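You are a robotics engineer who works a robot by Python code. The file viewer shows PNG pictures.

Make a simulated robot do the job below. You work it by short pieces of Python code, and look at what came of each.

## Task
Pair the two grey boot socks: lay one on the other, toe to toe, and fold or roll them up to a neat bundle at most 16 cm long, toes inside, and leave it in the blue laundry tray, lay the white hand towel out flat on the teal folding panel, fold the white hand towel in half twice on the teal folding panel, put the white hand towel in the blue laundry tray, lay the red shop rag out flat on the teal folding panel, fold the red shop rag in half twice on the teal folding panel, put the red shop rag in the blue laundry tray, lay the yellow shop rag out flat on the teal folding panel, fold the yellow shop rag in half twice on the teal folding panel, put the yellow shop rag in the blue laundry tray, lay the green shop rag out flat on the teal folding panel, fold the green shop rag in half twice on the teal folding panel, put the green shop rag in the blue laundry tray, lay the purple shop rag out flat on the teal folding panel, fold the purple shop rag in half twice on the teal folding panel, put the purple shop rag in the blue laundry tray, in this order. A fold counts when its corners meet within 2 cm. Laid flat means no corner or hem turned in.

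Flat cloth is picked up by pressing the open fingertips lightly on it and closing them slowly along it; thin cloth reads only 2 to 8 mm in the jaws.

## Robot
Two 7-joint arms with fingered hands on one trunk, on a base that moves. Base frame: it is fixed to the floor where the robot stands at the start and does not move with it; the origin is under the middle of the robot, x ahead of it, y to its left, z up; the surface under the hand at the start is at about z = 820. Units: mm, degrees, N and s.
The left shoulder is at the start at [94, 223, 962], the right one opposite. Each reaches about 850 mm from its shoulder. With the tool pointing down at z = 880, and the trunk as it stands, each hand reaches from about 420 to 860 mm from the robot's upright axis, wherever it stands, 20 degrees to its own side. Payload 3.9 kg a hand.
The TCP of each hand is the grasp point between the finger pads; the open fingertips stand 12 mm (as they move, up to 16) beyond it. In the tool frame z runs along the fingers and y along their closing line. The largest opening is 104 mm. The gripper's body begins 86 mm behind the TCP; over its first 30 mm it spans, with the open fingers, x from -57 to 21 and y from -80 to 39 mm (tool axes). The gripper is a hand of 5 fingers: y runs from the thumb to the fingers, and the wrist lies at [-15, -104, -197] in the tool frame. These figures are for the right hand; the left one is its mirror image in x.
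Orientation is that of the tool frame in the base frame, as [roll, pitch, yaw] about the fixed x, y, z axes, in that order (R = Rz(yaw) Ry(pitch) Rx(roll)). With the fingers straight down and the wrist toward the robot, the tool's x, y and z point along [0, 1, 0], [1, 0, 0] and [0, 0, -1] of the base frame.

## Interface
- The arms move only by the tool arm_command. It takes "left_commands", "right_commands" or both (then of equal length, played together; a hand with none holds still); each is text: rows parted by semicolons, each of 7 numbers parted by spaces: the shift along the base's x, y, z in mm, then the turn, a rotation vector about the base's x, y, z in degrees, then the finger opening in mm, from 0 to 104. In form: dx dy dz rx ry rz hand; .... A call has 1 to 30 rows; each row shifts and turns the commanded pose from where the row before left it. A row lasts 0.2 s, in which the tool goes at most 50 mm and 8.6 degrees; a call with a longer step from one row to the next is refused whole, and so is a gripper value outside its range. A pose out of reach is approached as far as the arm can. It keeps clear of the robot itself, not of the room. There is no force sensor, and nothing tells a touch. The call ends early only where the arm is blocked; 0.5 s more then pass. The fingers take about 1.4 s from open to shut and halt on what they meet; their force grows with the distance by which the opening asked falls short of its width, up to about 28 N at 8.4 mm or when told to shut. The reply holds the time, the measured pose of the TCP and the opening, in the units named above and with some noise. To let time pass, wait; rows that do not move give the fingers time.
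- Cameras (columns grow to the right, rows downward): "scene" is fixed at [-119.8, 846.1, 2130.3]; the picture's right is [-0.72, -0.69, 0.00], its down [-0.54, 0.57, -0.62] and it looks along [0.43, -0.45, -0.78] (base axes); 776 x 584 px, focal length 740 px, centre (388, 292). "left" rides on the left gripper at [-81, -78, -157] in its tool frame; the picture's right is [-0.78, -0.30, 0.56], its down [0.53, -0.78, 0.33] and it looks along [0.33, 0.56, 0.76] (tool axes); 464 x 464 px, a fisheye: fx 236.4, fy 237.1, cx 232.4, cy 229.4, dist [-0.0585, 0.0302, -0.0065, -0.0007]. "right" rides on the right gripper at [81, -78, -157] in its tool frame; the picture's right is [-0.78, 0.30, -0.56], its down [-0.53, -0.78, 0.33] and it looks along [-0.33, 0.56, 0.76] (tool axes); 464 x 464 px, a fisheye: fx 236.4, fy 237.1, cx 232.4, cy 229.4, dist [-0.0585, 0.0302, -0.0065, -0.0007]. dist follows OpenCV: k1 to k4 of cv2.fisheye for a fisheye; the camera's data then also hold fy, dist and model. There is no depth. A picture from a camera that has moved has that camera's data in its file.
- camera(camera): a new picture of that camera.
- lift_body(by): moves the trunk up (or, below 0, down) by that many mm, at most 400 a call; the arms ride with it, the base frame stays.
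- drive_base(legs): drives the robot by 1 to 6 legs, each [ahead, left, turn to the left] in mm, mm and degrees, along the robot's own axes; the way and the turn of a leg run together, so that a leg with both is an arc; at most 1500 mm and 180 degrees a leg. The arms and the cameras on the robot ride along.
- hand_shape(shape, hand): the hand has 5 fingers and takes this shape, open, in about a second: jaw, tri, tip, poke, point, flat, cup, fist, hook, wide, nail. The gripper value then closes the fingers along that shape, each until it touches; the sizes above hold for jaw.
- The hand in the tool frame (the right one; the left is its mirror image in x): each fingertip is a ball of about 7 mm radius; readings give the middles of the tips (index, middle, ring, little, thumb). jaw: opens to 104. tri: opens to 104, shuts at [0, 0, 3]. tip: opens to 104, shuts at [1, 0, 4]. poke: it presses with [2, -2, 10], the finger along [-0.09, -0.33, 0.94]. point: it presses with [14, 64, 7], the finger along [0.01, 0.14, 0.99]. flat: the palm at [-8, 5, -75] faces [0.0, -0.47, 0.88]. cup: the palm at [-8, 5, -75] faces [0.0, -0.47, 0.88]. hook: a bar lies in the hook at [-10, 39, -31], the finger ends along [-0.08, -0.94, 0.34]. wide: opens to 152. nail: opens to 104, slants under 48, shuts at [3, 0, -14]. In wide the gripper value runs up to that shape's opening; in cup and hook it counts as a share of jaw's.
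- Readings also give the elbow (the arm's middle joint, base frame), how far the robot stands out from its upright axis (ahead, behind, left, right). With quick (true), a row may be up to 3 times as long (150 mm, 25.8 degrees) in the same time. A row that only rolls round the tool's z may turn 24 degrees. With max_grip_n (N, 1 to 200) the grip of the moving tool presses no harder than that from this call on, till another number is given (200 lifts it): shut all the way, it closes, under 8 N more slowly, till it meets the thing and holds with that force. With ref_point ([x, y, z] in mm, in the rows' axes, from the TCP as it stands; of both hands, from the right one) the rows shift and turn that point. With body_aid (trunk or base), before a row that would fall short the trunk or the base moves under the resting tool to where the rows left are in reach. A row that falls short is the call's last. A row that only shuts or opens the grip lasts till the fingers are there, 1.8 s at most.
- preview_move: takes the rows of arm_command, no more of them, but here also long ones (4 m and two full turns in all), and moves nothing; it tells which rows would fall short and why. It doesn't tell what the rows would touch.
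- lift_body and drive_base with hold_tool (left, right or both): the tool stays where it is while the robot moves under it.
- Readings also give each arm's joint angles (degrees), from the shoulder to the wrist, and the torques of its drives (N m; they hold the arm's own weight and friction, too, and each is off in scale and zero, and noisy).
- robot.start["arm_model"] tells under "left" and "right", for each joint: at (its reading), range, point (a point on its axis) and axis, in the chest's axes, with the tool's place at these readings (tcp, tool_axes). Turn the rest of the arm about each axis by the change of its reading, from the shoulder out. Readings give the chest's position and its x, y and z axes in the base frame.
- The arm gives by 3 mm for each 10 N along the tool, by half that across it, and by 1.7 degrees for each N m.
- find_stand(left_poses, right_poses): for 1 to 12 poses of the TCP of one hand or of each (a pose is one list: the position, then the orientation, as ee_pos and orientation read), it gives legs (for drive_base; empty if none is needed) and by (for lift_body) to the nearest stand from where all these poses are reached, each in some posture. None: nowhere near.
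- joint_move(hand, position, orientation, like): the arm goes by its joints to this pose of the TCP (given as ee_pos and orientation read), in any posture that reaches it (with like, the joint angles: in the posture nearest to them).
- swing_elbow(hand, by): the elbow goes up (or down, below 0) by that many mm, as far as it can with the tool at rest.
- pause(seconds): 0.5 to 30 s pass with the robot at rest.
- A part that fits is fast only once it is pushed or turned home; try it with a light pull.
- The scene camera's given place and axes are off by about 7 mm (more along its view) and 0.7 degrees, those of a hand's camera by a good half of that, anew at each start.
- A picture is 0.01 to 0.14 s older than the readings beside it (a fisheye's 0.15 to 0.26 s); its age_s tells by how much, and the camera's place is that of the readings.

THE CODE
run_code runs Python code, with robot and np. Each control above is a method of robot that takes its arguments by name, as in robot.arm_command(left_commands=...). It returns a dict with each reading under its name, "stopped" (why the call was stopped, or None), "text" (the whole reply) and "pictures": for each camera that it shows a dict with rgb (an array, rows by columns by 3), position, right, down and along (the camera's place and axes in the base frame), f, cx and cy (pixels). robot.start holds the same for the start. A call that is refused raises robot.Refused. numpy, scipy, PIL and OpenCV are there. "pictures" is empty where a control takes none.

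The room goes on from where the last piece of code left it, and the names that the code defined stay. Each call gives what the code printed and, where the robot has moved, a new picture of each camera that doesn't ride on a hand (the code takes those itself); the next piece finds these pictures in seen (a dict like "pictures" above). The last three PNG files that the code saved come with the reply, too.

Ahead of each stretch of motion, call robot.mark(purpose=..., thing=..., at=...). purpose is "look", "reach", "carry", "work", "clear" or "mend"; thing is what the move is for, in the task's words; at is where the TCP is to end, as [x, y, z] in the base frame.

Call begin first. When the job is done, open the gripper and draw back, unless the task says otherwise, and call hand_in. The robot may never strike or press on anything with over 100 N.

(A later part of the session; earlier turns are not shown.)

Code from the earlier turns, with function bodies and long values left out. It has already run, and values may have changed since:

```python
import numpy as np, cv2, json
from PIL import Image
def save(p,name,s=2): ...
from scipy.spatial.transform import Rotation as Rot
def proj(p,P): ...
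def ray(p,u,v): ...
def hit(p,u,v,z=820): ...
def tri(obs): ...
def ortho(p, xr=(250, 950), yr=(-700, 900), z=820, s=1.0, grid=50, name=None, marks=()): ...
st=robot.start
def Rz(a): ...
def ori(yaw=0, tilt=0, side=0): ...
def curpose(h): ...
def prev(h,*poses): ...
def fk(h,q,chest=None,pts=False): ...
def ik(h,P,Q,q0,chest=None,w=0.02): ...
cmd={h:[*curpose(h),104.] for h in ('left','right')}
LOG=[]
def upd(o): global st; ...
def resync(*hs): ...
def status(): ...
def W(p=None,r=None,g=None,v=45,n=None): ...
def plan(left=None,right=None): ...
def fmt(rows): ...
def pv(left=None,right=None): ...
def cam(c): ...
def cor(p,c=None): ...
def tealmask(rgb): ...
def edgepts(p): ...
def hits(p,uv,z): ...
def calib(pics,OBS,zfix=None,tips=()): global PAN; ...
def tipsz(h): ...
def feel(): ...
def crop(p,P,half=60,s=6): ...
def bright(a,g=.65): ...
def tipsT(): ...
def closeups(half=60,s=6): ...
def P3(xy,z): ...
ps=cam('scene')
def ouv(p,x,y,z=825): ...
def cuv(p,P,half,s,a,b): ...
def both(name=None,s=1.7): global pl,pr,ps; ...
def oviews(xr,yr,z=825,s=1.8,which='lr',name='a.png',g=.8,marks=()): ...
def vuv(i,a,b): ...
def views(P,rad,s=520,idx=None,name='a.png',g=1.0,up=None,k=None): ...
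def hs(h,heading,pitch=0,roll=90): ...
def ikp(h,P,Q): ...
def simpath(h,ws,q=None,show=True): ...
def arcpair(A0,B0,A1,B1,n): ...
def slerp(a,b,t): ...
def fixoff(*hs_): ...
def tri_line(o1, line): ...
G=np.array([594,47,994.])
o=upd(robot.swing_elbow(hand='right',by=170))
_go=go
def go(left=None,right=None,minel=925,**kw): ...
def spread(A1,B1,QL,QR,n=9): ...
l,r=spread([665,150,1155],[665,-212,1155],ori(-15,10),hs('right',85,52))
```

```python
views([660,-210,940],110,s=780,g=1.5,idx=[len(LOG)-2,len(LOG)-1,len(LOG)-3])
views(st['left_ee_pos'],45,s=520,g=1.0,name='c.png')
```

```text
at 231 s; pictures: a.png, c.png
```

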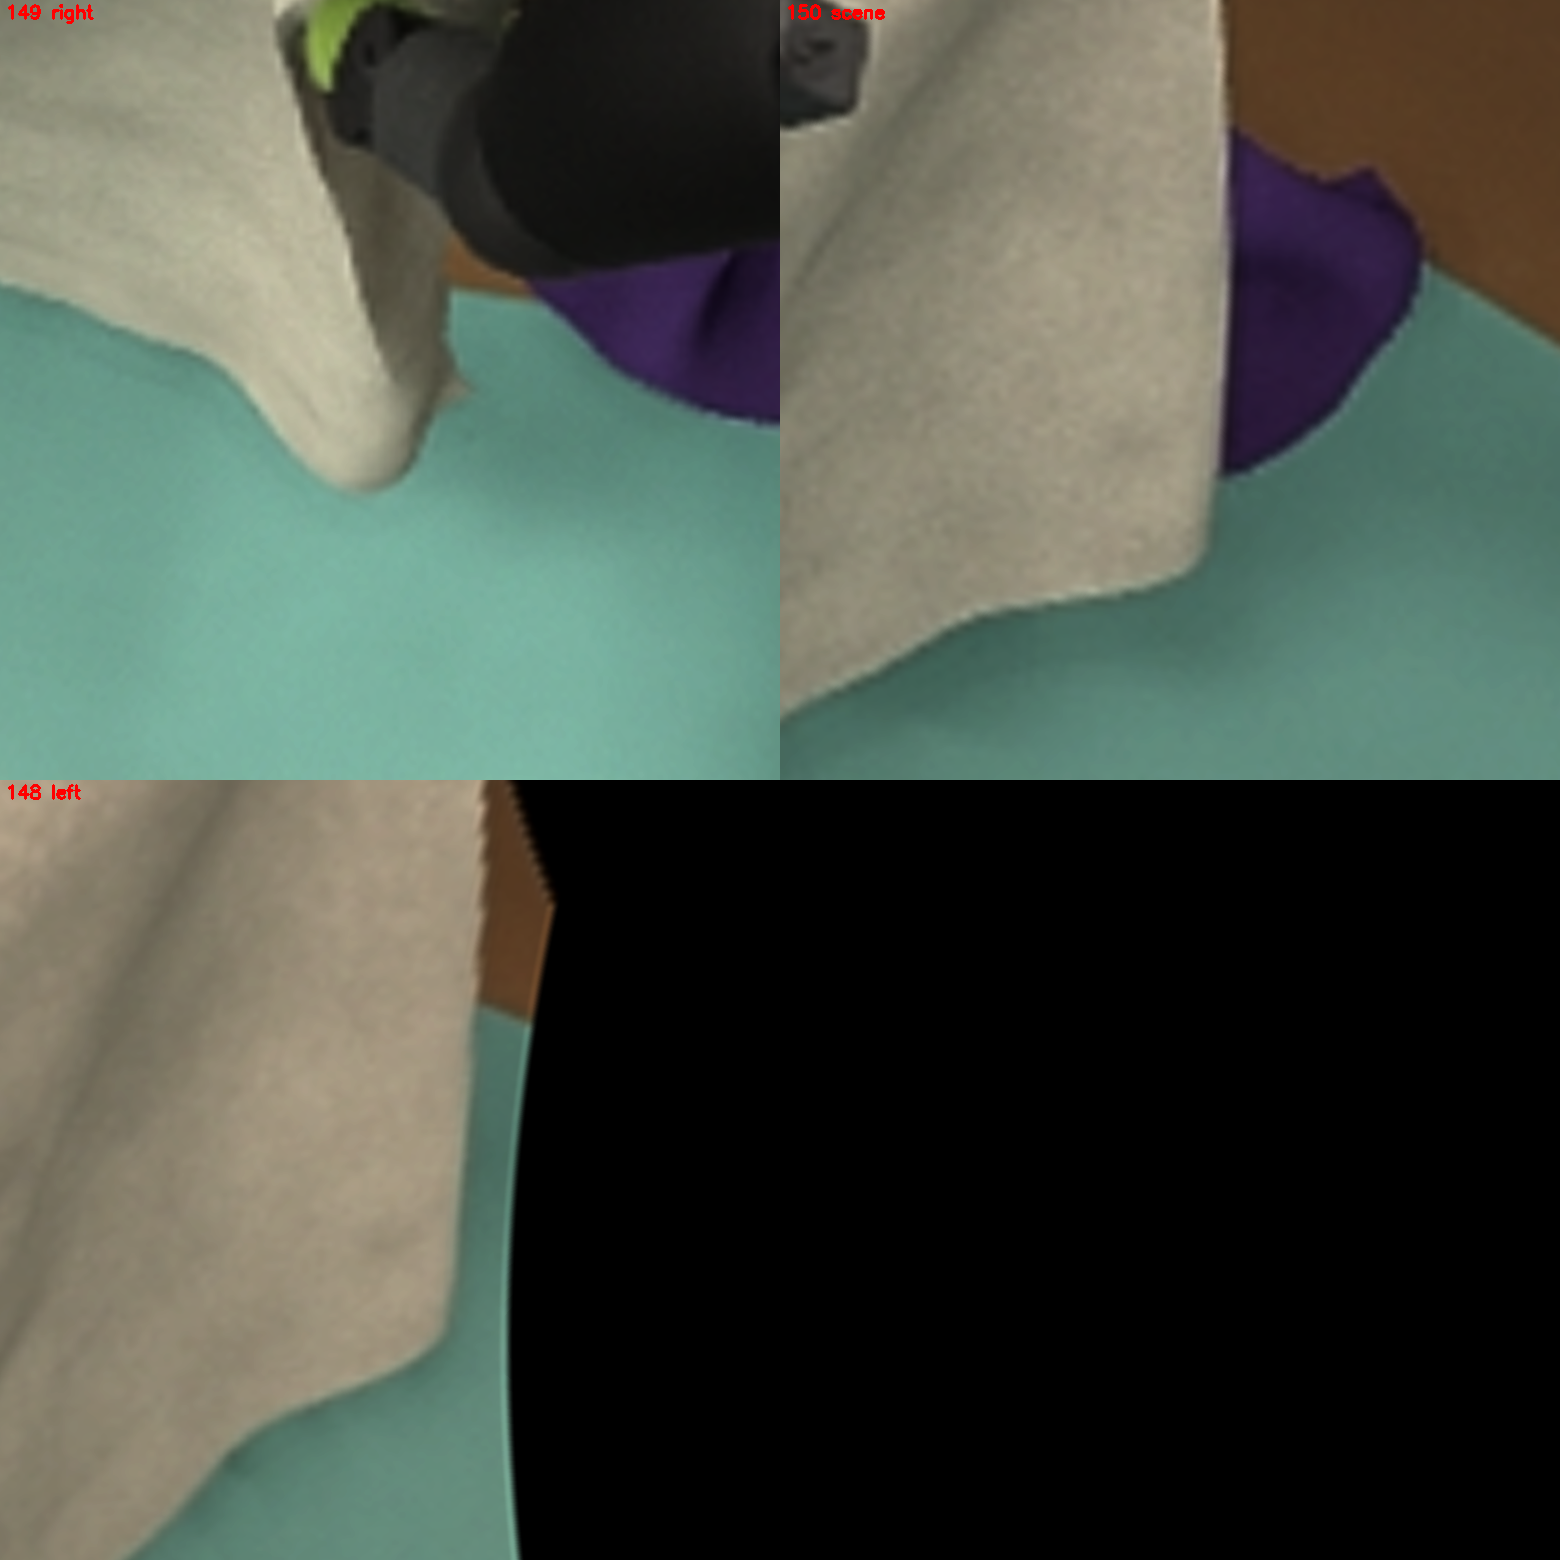

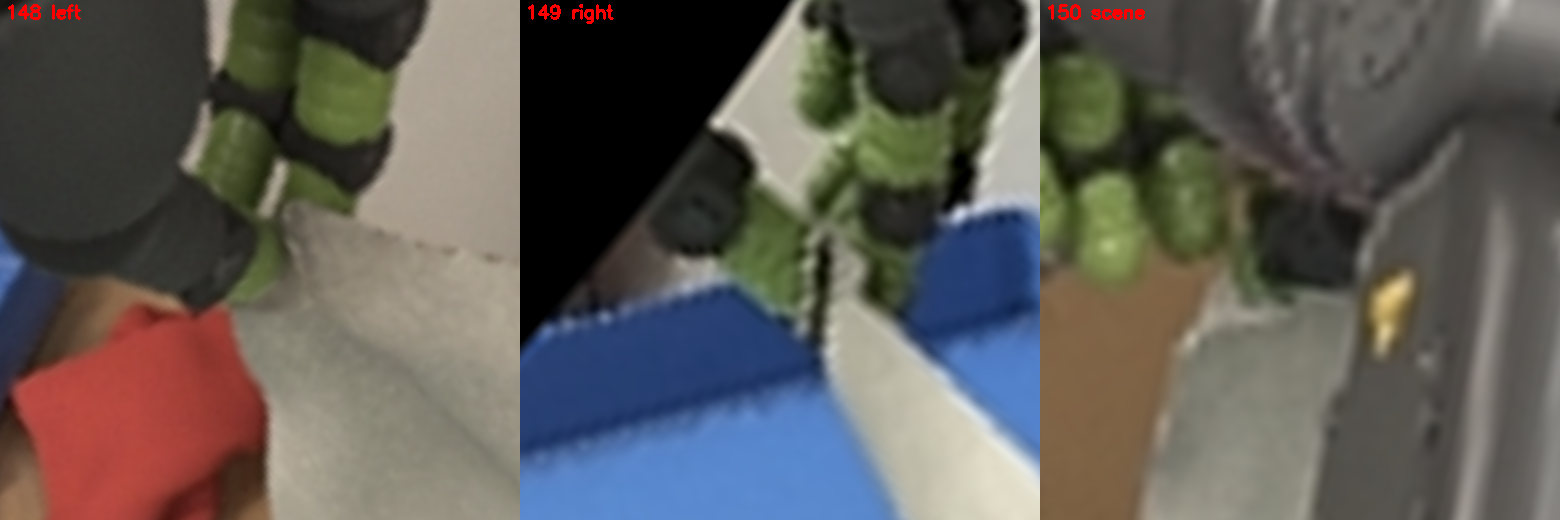

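```python
go(right=[W([668,-214,1150],hs('right',48,42))],left=[W([668,151,1150])]);upd(robot.pause(seconds=.7));both('b.png');views([660,-210,980],150,s=780,g=1.5,idx=[len(LOG)-2,len(LOG)-1])
```

```text
t=233.9 rows 5
left [ 668.2  153.8 1148.4] err [ 0.2  2.8 -1.6] ang 0.4 gap 7.1 elbow [322.0, 368.0, 1191.0] q [117, 30, -79, 68, 79, -73, 25]
right [ 668.1 -212.1 1151.4] err [0.1 1.9 1.4] ang 0.2 gap 7.3 elbow [262.0, -448.0, 1182.0] q [120, 47, -91, 89, 67, -63, 107]
at 235 s; pictures: scene, b.png, a.png
```

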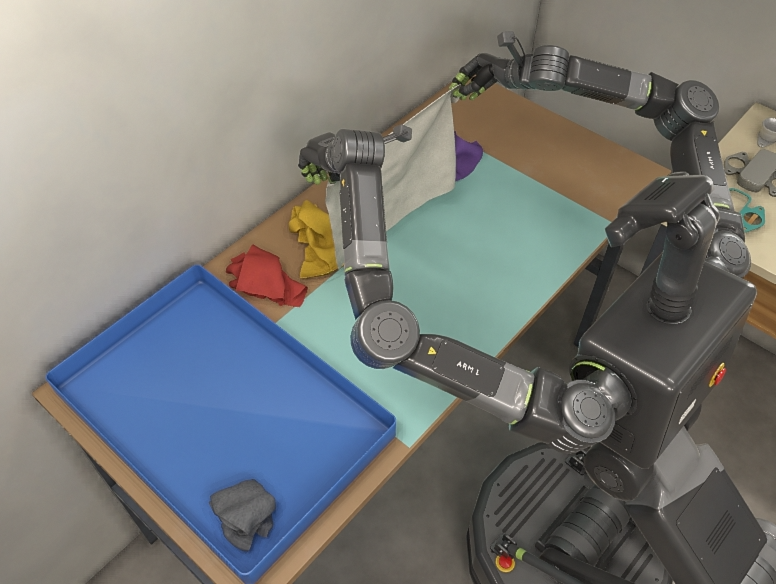

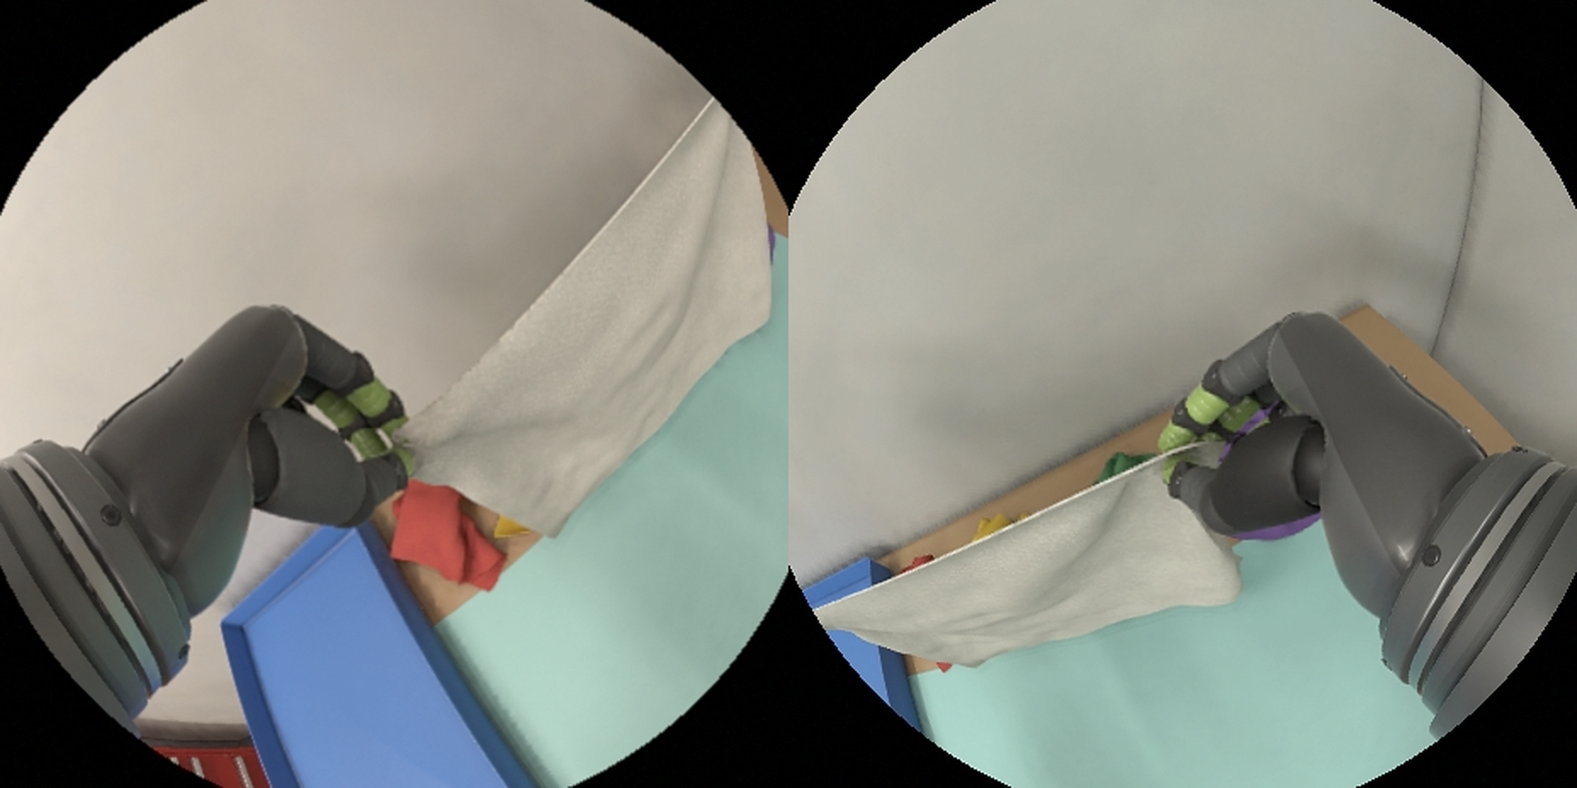

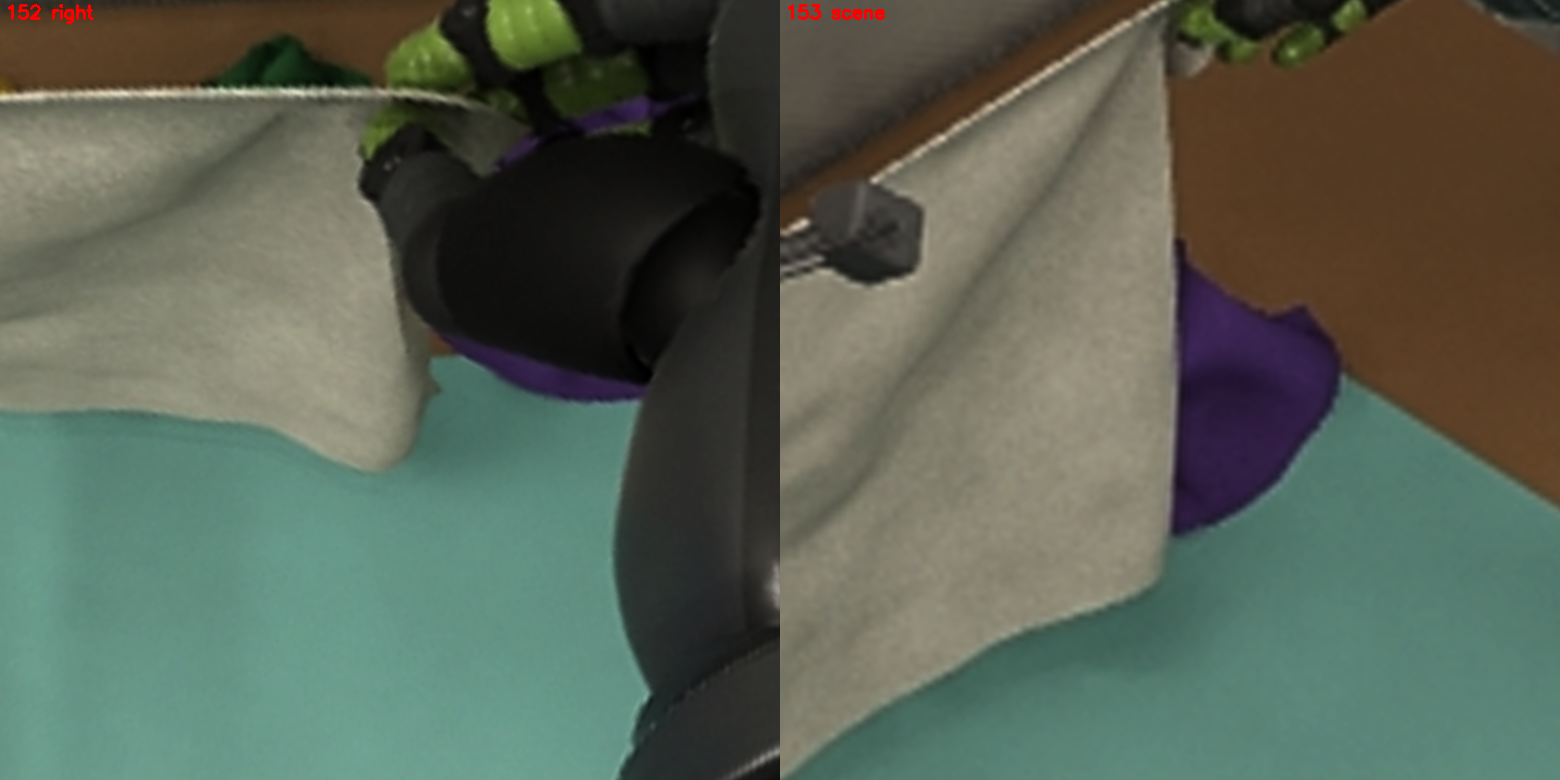

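```python
pth=[(520,1150,-40),(375,1140,-75),(372,1118,-75),(388,1102,-55),(425,1072,-25),(480,1028,-5),(545,965,5)]
QLa,QRa=ori(-20,5),hs('right',90,65)
l=[W([x,155+dy,z],QLa,v=38 if i<2 else 22,n=3 if i==2 else None) for i,(x,z,dy) in enumerate(pth)]
r=[W([x,-208+dy,z],slerp(cmd['right'][1],QRa,min(1,(i+1)/2)),v=38 if i<2 else 22) for i,(x,z,dy) in enumerate(pth)]
simpath('left',l);simpath('right',r)
go(left=l,right=r);both('b.png');views([450,-60,860],240,s=520,g=1.3)
```

```text
left maxerr 0 min elbow z 1087 min wrist z 1152 q [96, 50, -76, 109, 66, -70, 42] elbow [270.0, 461.0, 1087.0] wrist [436.0, 216.0, 1152.0]
right maxerr 0 min elbow z 1103 min wrist z 1137 q [102, 62, -87, 107, 80, -55, 58] elbow [217.0, -502.0, 1103.0] wrist [441.0, -300.0, 1137.0]
t=241.8 rows 26
left [544.6 162.5 964.3] err [-0.4  2.5 -0.7] ang 0.5 gap 7.1 elbow [266.0, 464.0, 1105.0] q [101, 51, -84, 110, 68, -66, 44]
right [ 544.9 -204.3  967. ] err [-0.1 -1.3  2. ] ang 0.3 gap 7.1 elbow [211.0, -502.0, 1122.0] q [108, 62, -95, 107, 82, -52, 59]
at 242 s; pictures: scene, b.png, a.png
```

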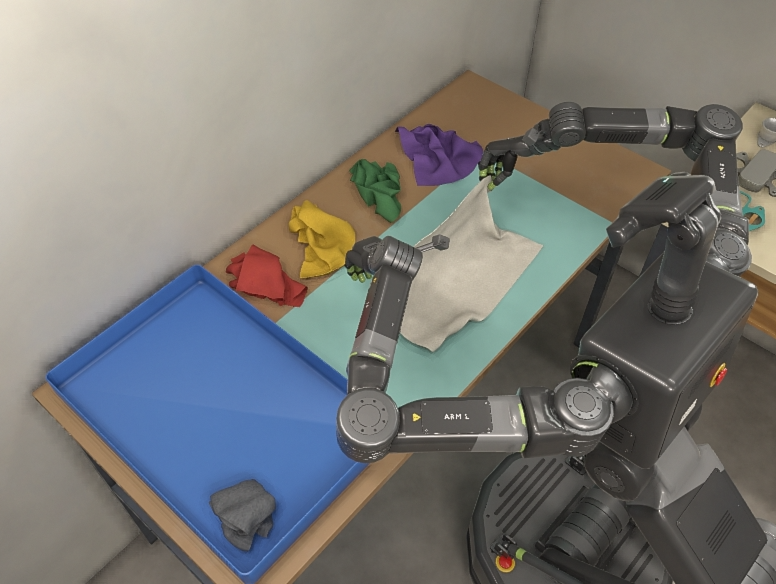

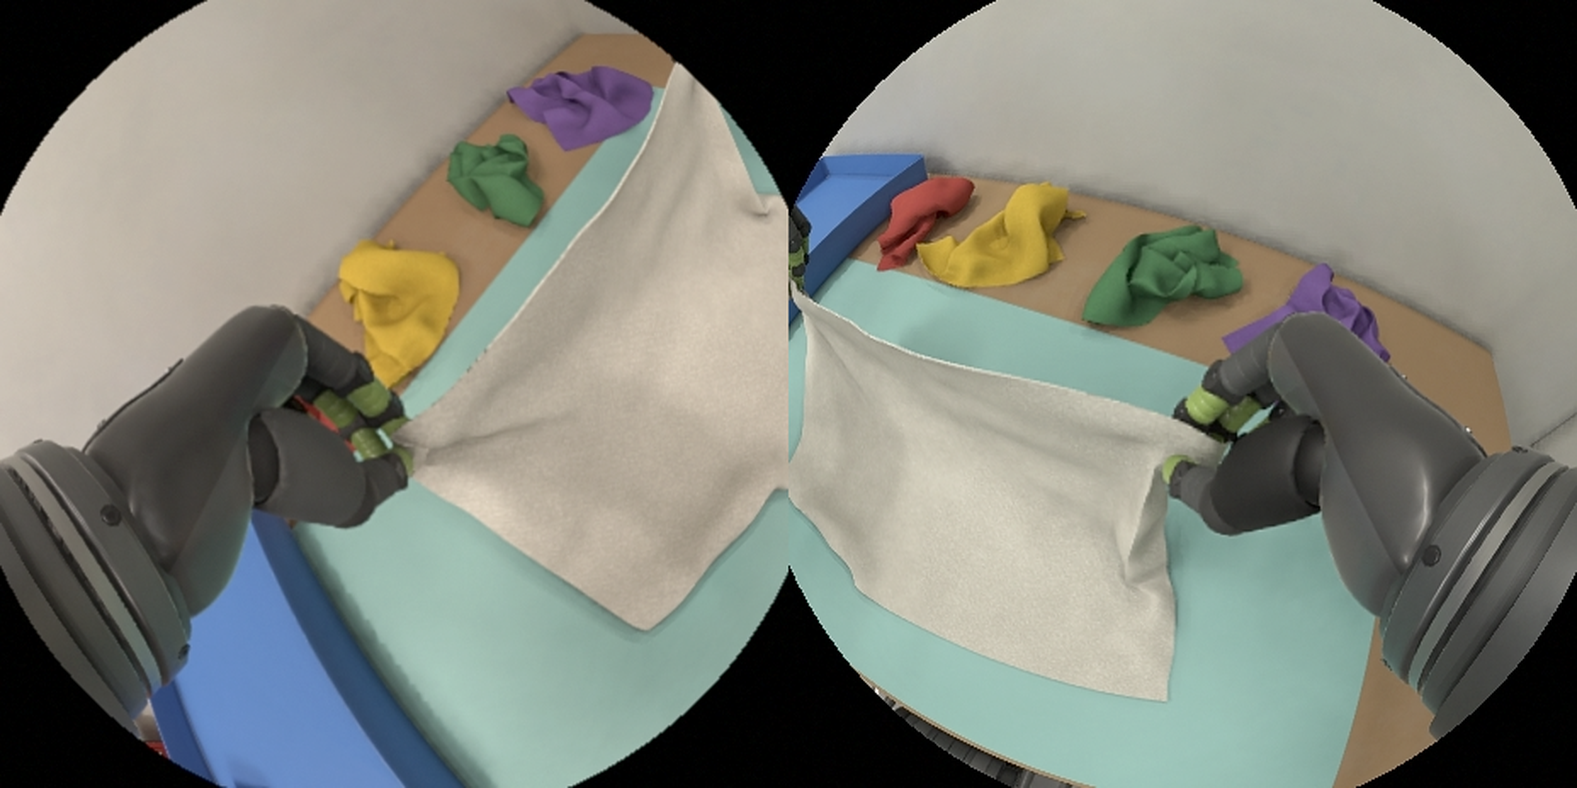

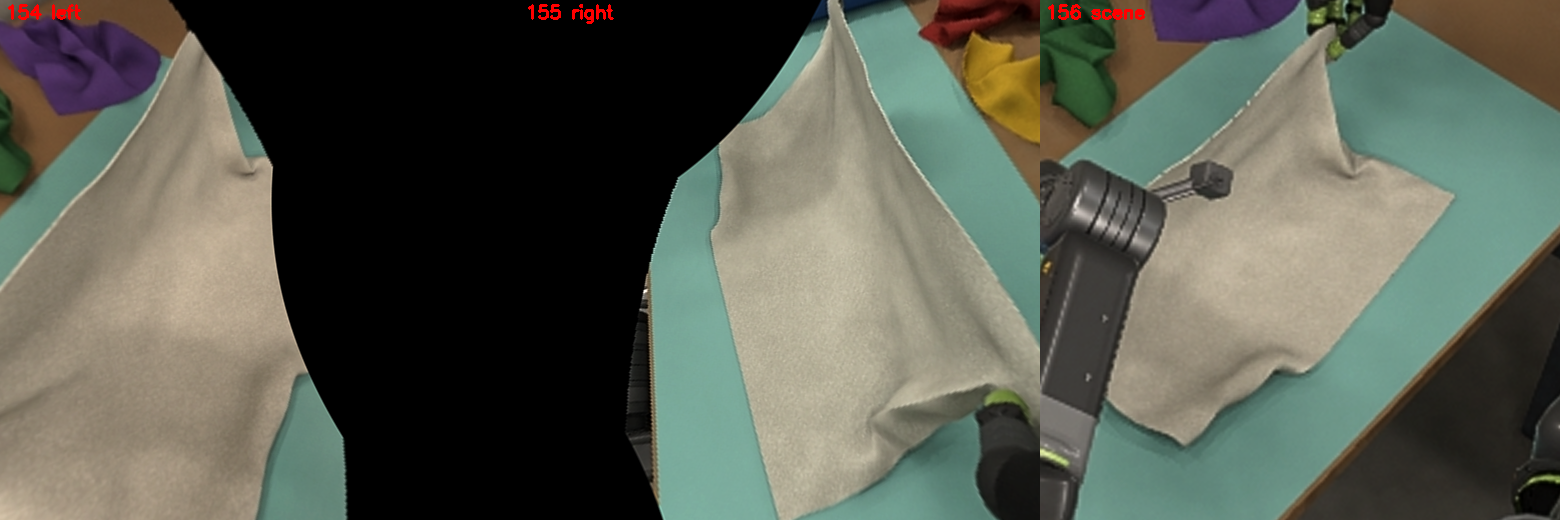

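```python
oviews((300,650),(-280,240),s=1.5,which='ls',z=823,g=1.3)
```

```text
at 242 s; pictures: a.png
```

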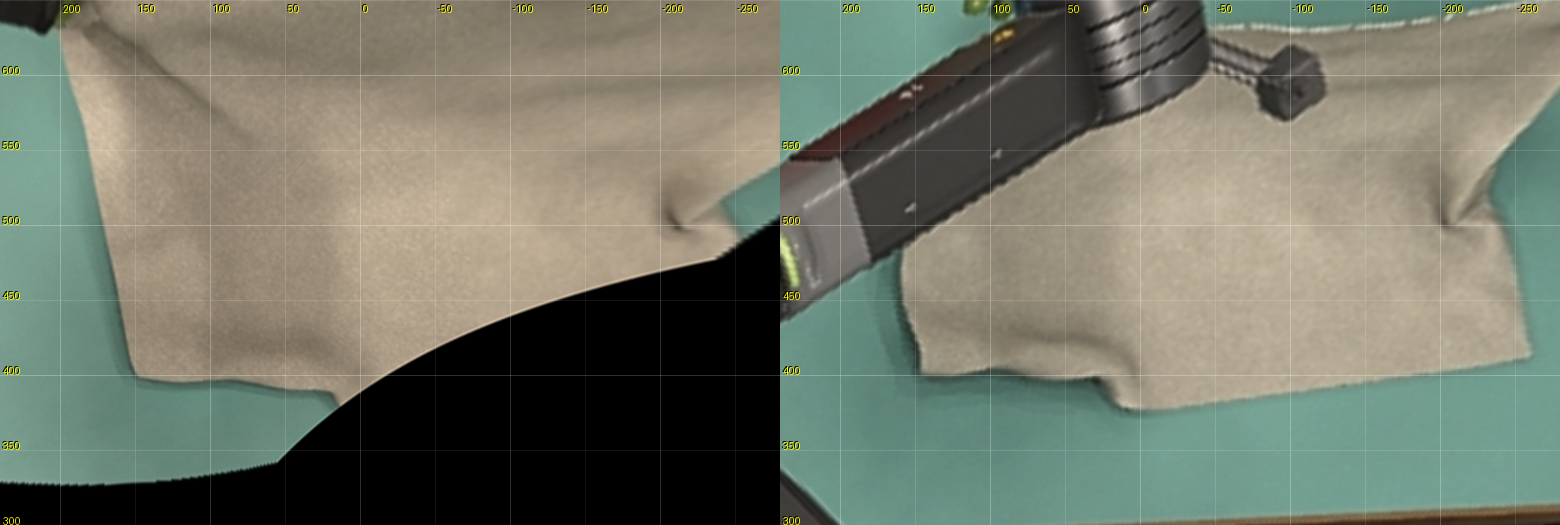

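```python
status()
both('cur')
oviews((300,760),(-350,300),822,1.6,which='lrs',name='ov',g=50)
import inspect
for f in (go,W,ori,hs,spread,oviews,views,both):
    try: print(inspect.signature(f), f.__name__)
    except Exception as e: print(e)
```

```text
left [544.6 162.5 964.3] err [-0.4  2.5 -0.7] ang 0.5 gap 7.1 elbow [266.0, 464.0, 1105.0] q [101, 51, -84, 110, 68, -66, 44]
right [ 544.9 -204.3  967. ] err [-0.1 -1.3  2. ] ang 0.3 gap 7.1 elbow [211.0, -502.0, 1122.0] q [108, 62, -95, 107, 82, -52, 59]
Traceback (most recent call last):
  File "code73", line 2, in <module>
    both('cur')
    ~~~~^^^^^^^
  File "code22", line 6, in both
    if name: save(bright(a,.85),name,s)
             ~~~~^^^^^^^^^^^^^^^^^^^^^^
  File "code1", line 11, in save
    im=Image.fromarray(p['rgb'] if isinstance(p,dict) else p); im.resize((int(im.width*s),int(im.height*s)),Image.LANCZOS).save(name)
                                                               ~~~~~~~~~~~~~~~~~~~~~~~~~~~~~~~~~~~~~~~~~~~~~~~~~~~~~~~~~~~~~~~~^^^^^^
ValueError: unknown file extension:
at 242 s; pictures: none, as the robot has not moved
```

```python
both('cur.png')
import inspect
oviews((300,760),(-350,300),822,1.4,which='lrs',name='ov.png',g=50)
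save(ps,'sc.png',1.5)
```

```text
at 242 s; pictures: cur.png, sc.png
```

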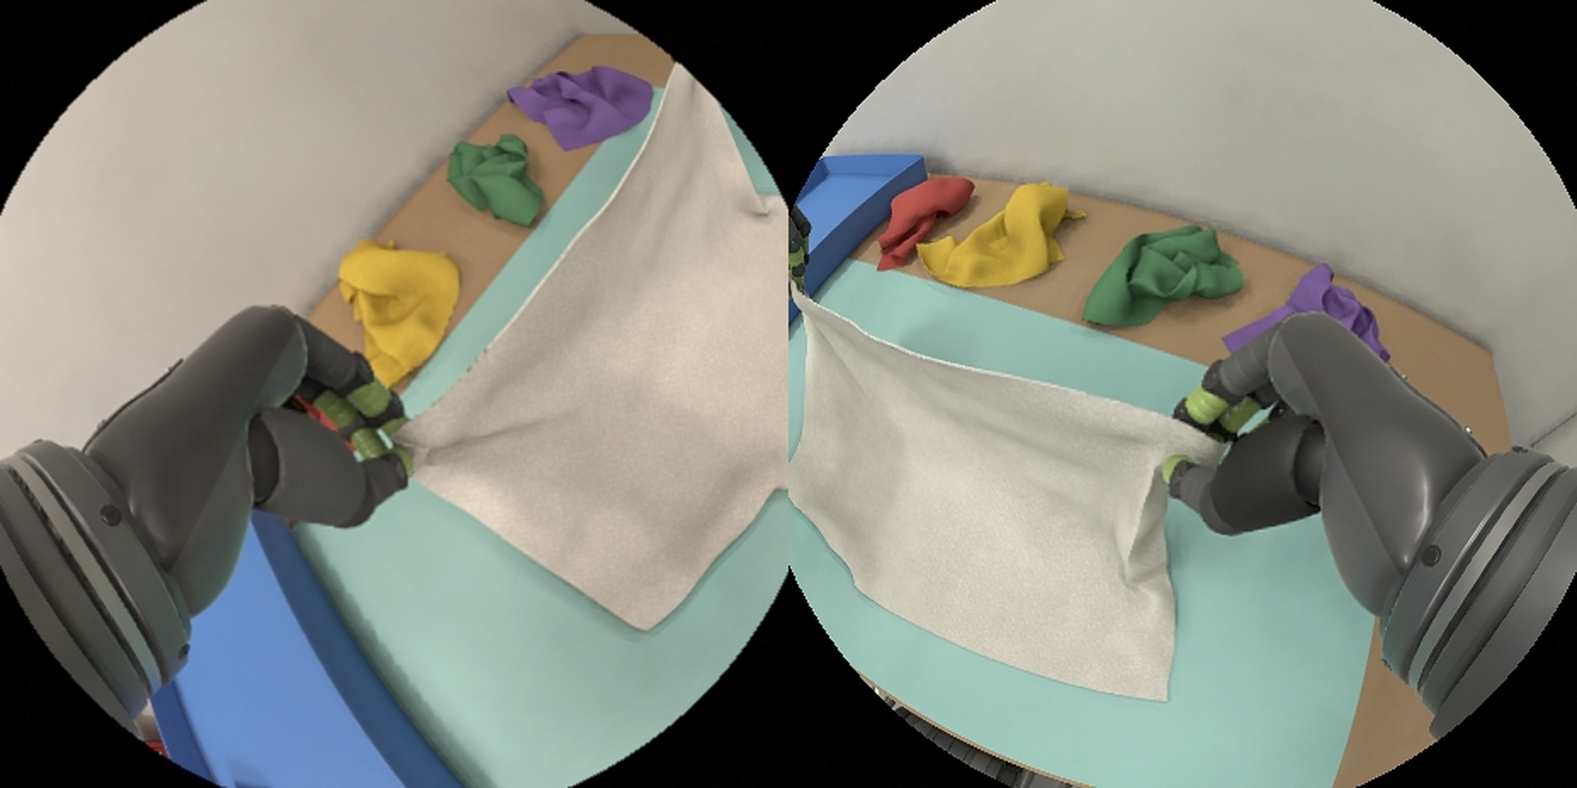

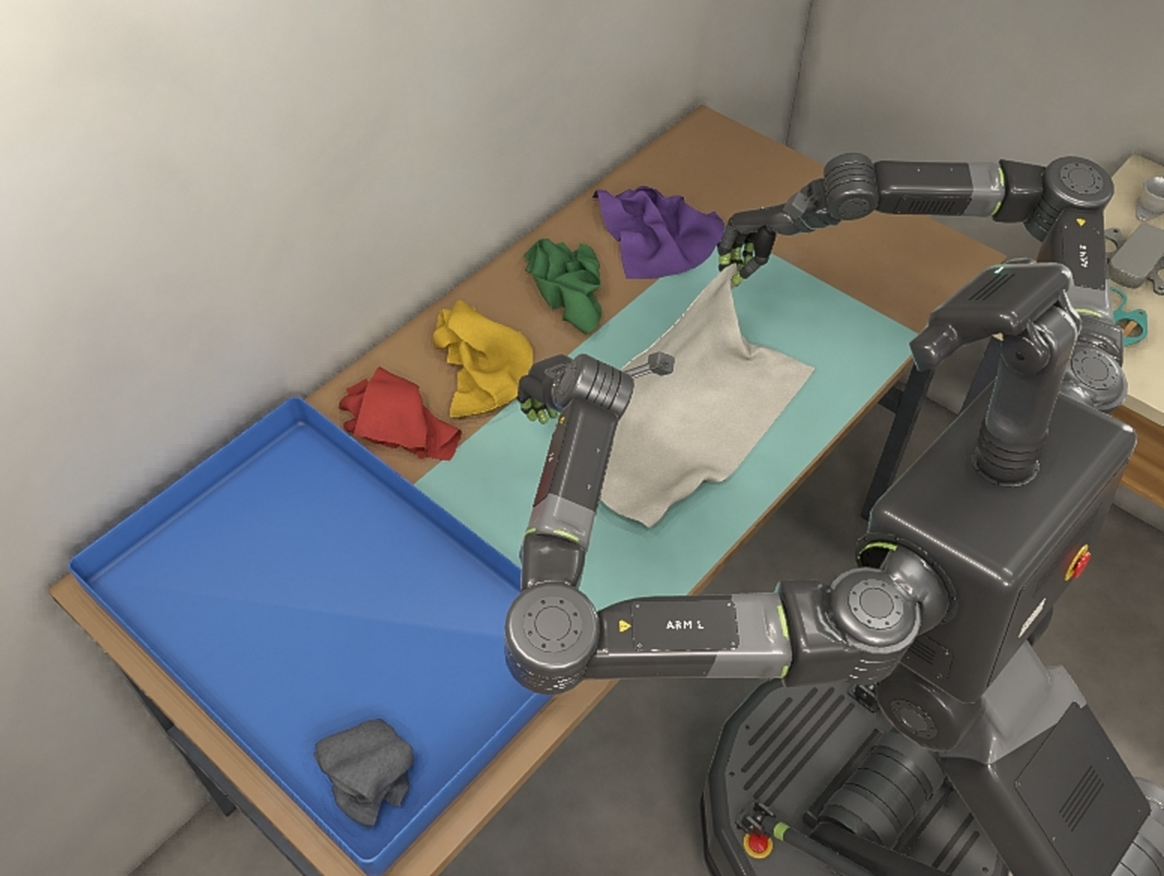

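```python
r=oviews((330,700),(-300,220),822,1.5,which='lrs',name='ov2.png')
print(type(r))
import os; print(os.listdir('.'))
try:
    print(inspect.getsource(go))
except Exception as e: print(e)
```

```text
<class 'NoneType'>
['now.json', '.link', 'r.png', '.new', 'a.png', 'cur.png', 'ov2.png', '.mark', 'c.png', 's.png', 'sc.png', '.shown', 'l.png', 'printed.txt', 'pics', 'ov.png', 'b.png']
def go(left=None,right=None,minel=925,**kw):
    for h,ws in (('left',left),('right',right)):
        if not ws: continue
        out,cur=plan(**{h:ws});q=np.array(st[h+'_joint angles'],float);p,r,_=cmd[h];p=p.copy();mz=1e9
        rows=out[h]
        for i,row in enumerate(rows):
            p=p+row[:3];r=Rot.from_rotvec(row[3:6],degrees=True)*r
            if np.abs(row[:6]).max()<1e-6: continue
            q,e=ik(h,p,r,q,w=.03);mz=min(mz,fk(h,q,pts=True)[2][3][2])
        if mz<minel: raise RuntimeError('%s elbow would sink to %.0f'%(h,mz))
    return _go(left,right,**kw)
at 242 s; pictures: none, as the robot has not moved
```

View ov2.png

```text
The path ov2.png is not an absolute path, it should start with `/`. Maybe you meant /ov2.png?
```

```python
print(os.getcwd())
print(Image.open('ov2.png').size)
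```

```text
/workdir/runs/start0
(2340, 555)
at 242 s; pictures: none, as the robot has not moved
```

View /workdir/runs/start0/ov2.png

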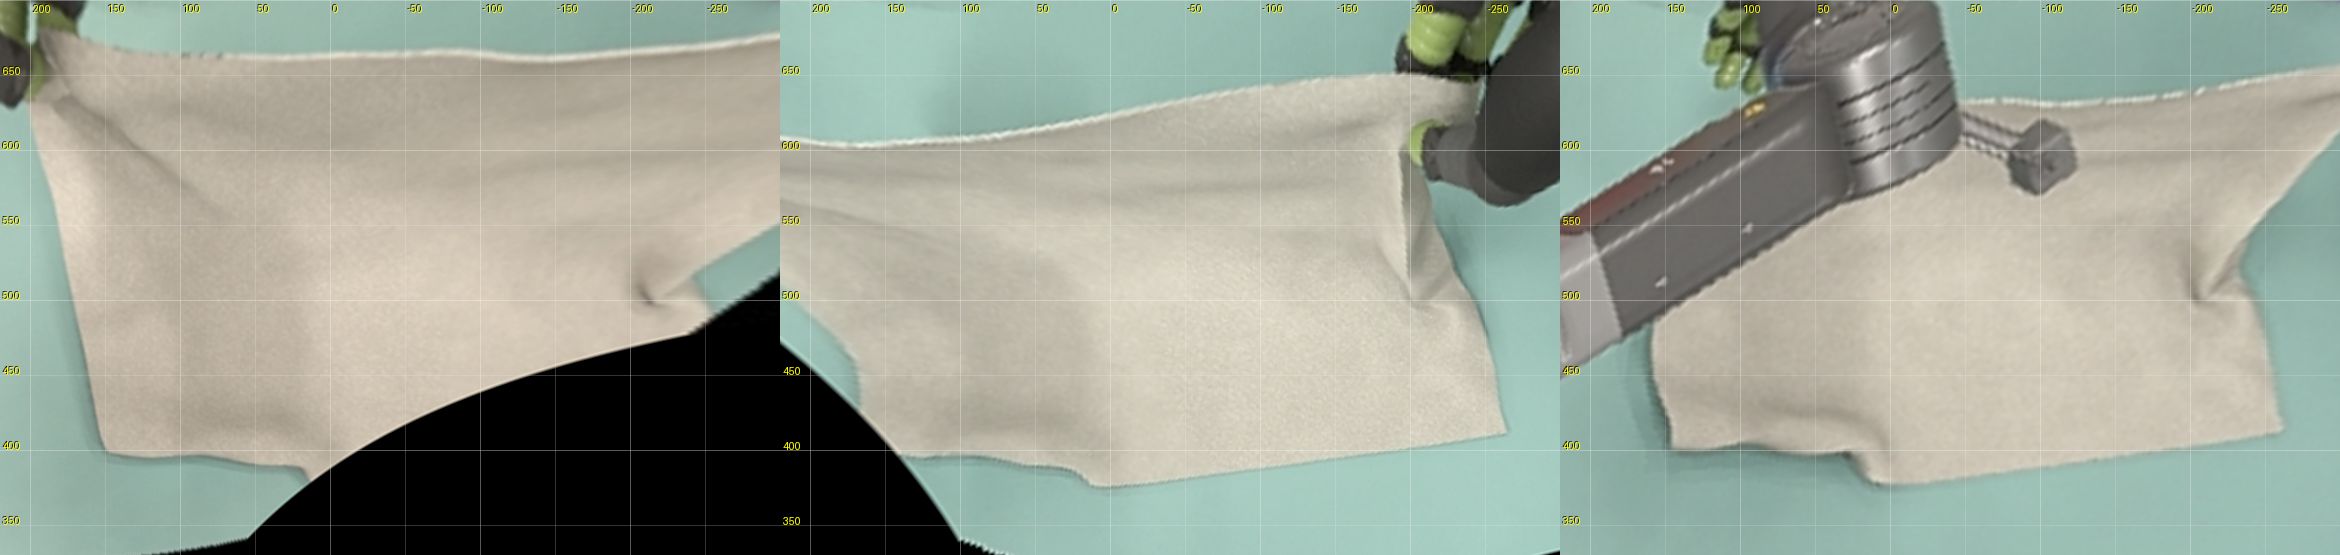

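```python
L=[W([490,158,1020]),W([430,153,1065]),W([395,150,1088])]
R=[W([515,-200,995]),W([480,-198,1022]),W([460,-196,1040])]
print(pv(L,R))
simpath('left',L);simpath('right',R)
for a,b in zip(L,R): print(np.linalg.norm(np.array(a['p'])-b['p']))
```

```text
every row is in reach
left maxerr 0 min elbow z 1120 min wrist z 1180 q [119, 56, -72, 129, 88, -86, 56] elbow [226.0, 483.0, 1169.0] wrist [286.0, 206.0, 1275.0]
right maxerr 0 min elbow z 1128 min wrist z 1167 q [118, 69, -90, 121, 88, -64, 66] elbow [171.0, -521.0, 1138.0] wrist [356.0, -293.0, 1212.0]
359.74157391105075
357.1414285685714
355.3097240436856
at 242 s; pictures: scene
```

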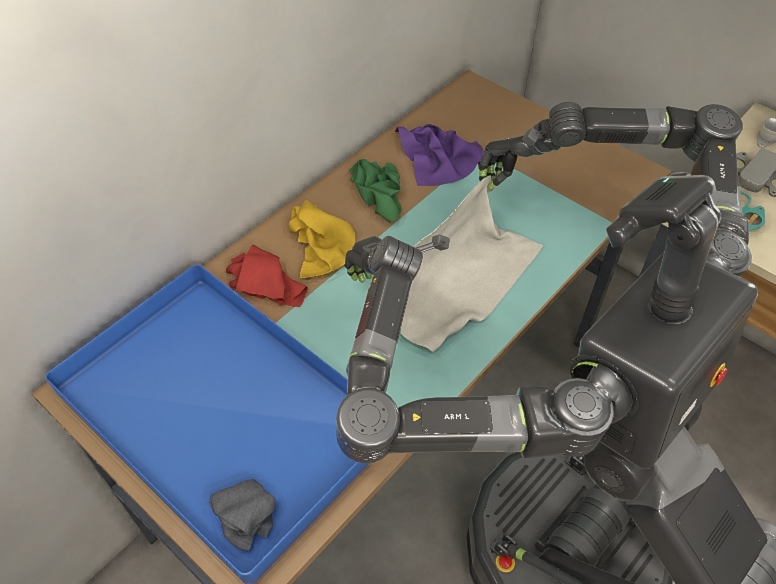

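```python
robot.mark(purpose='mend',thing='white hand towel',at=[405,150,1088])
L=[W([490,158,1020]),W([435,153,1065]),W([405,150,1088])]
R=[W([515,-200,995]),W([480,-198,1022]),W([462,-196,1038])]
go(L,R)
both('cur.png')
views([400,30,880],260,s=600,name='v.png')
```

```text
t=243.9 rows 5
left [ 404.9  150.5 1086.1] err [-0.1  0.5 -1.9] ang 0.5 gap 7.1 elbow [227.0, 480.0, 1167.0] q [119, 56, -73, 128, 87, -84, 56]
right [ 463.  -196.9 1038.2] err [ 1.  -0.9  0.2] ang 0.3 gap 7.1 elbow [168.0, -517.0, 1138.0] q [118, 69, -90, 122, 88, -64, 66]
at 244 s; pictures: scene, cur.png, v.png
```

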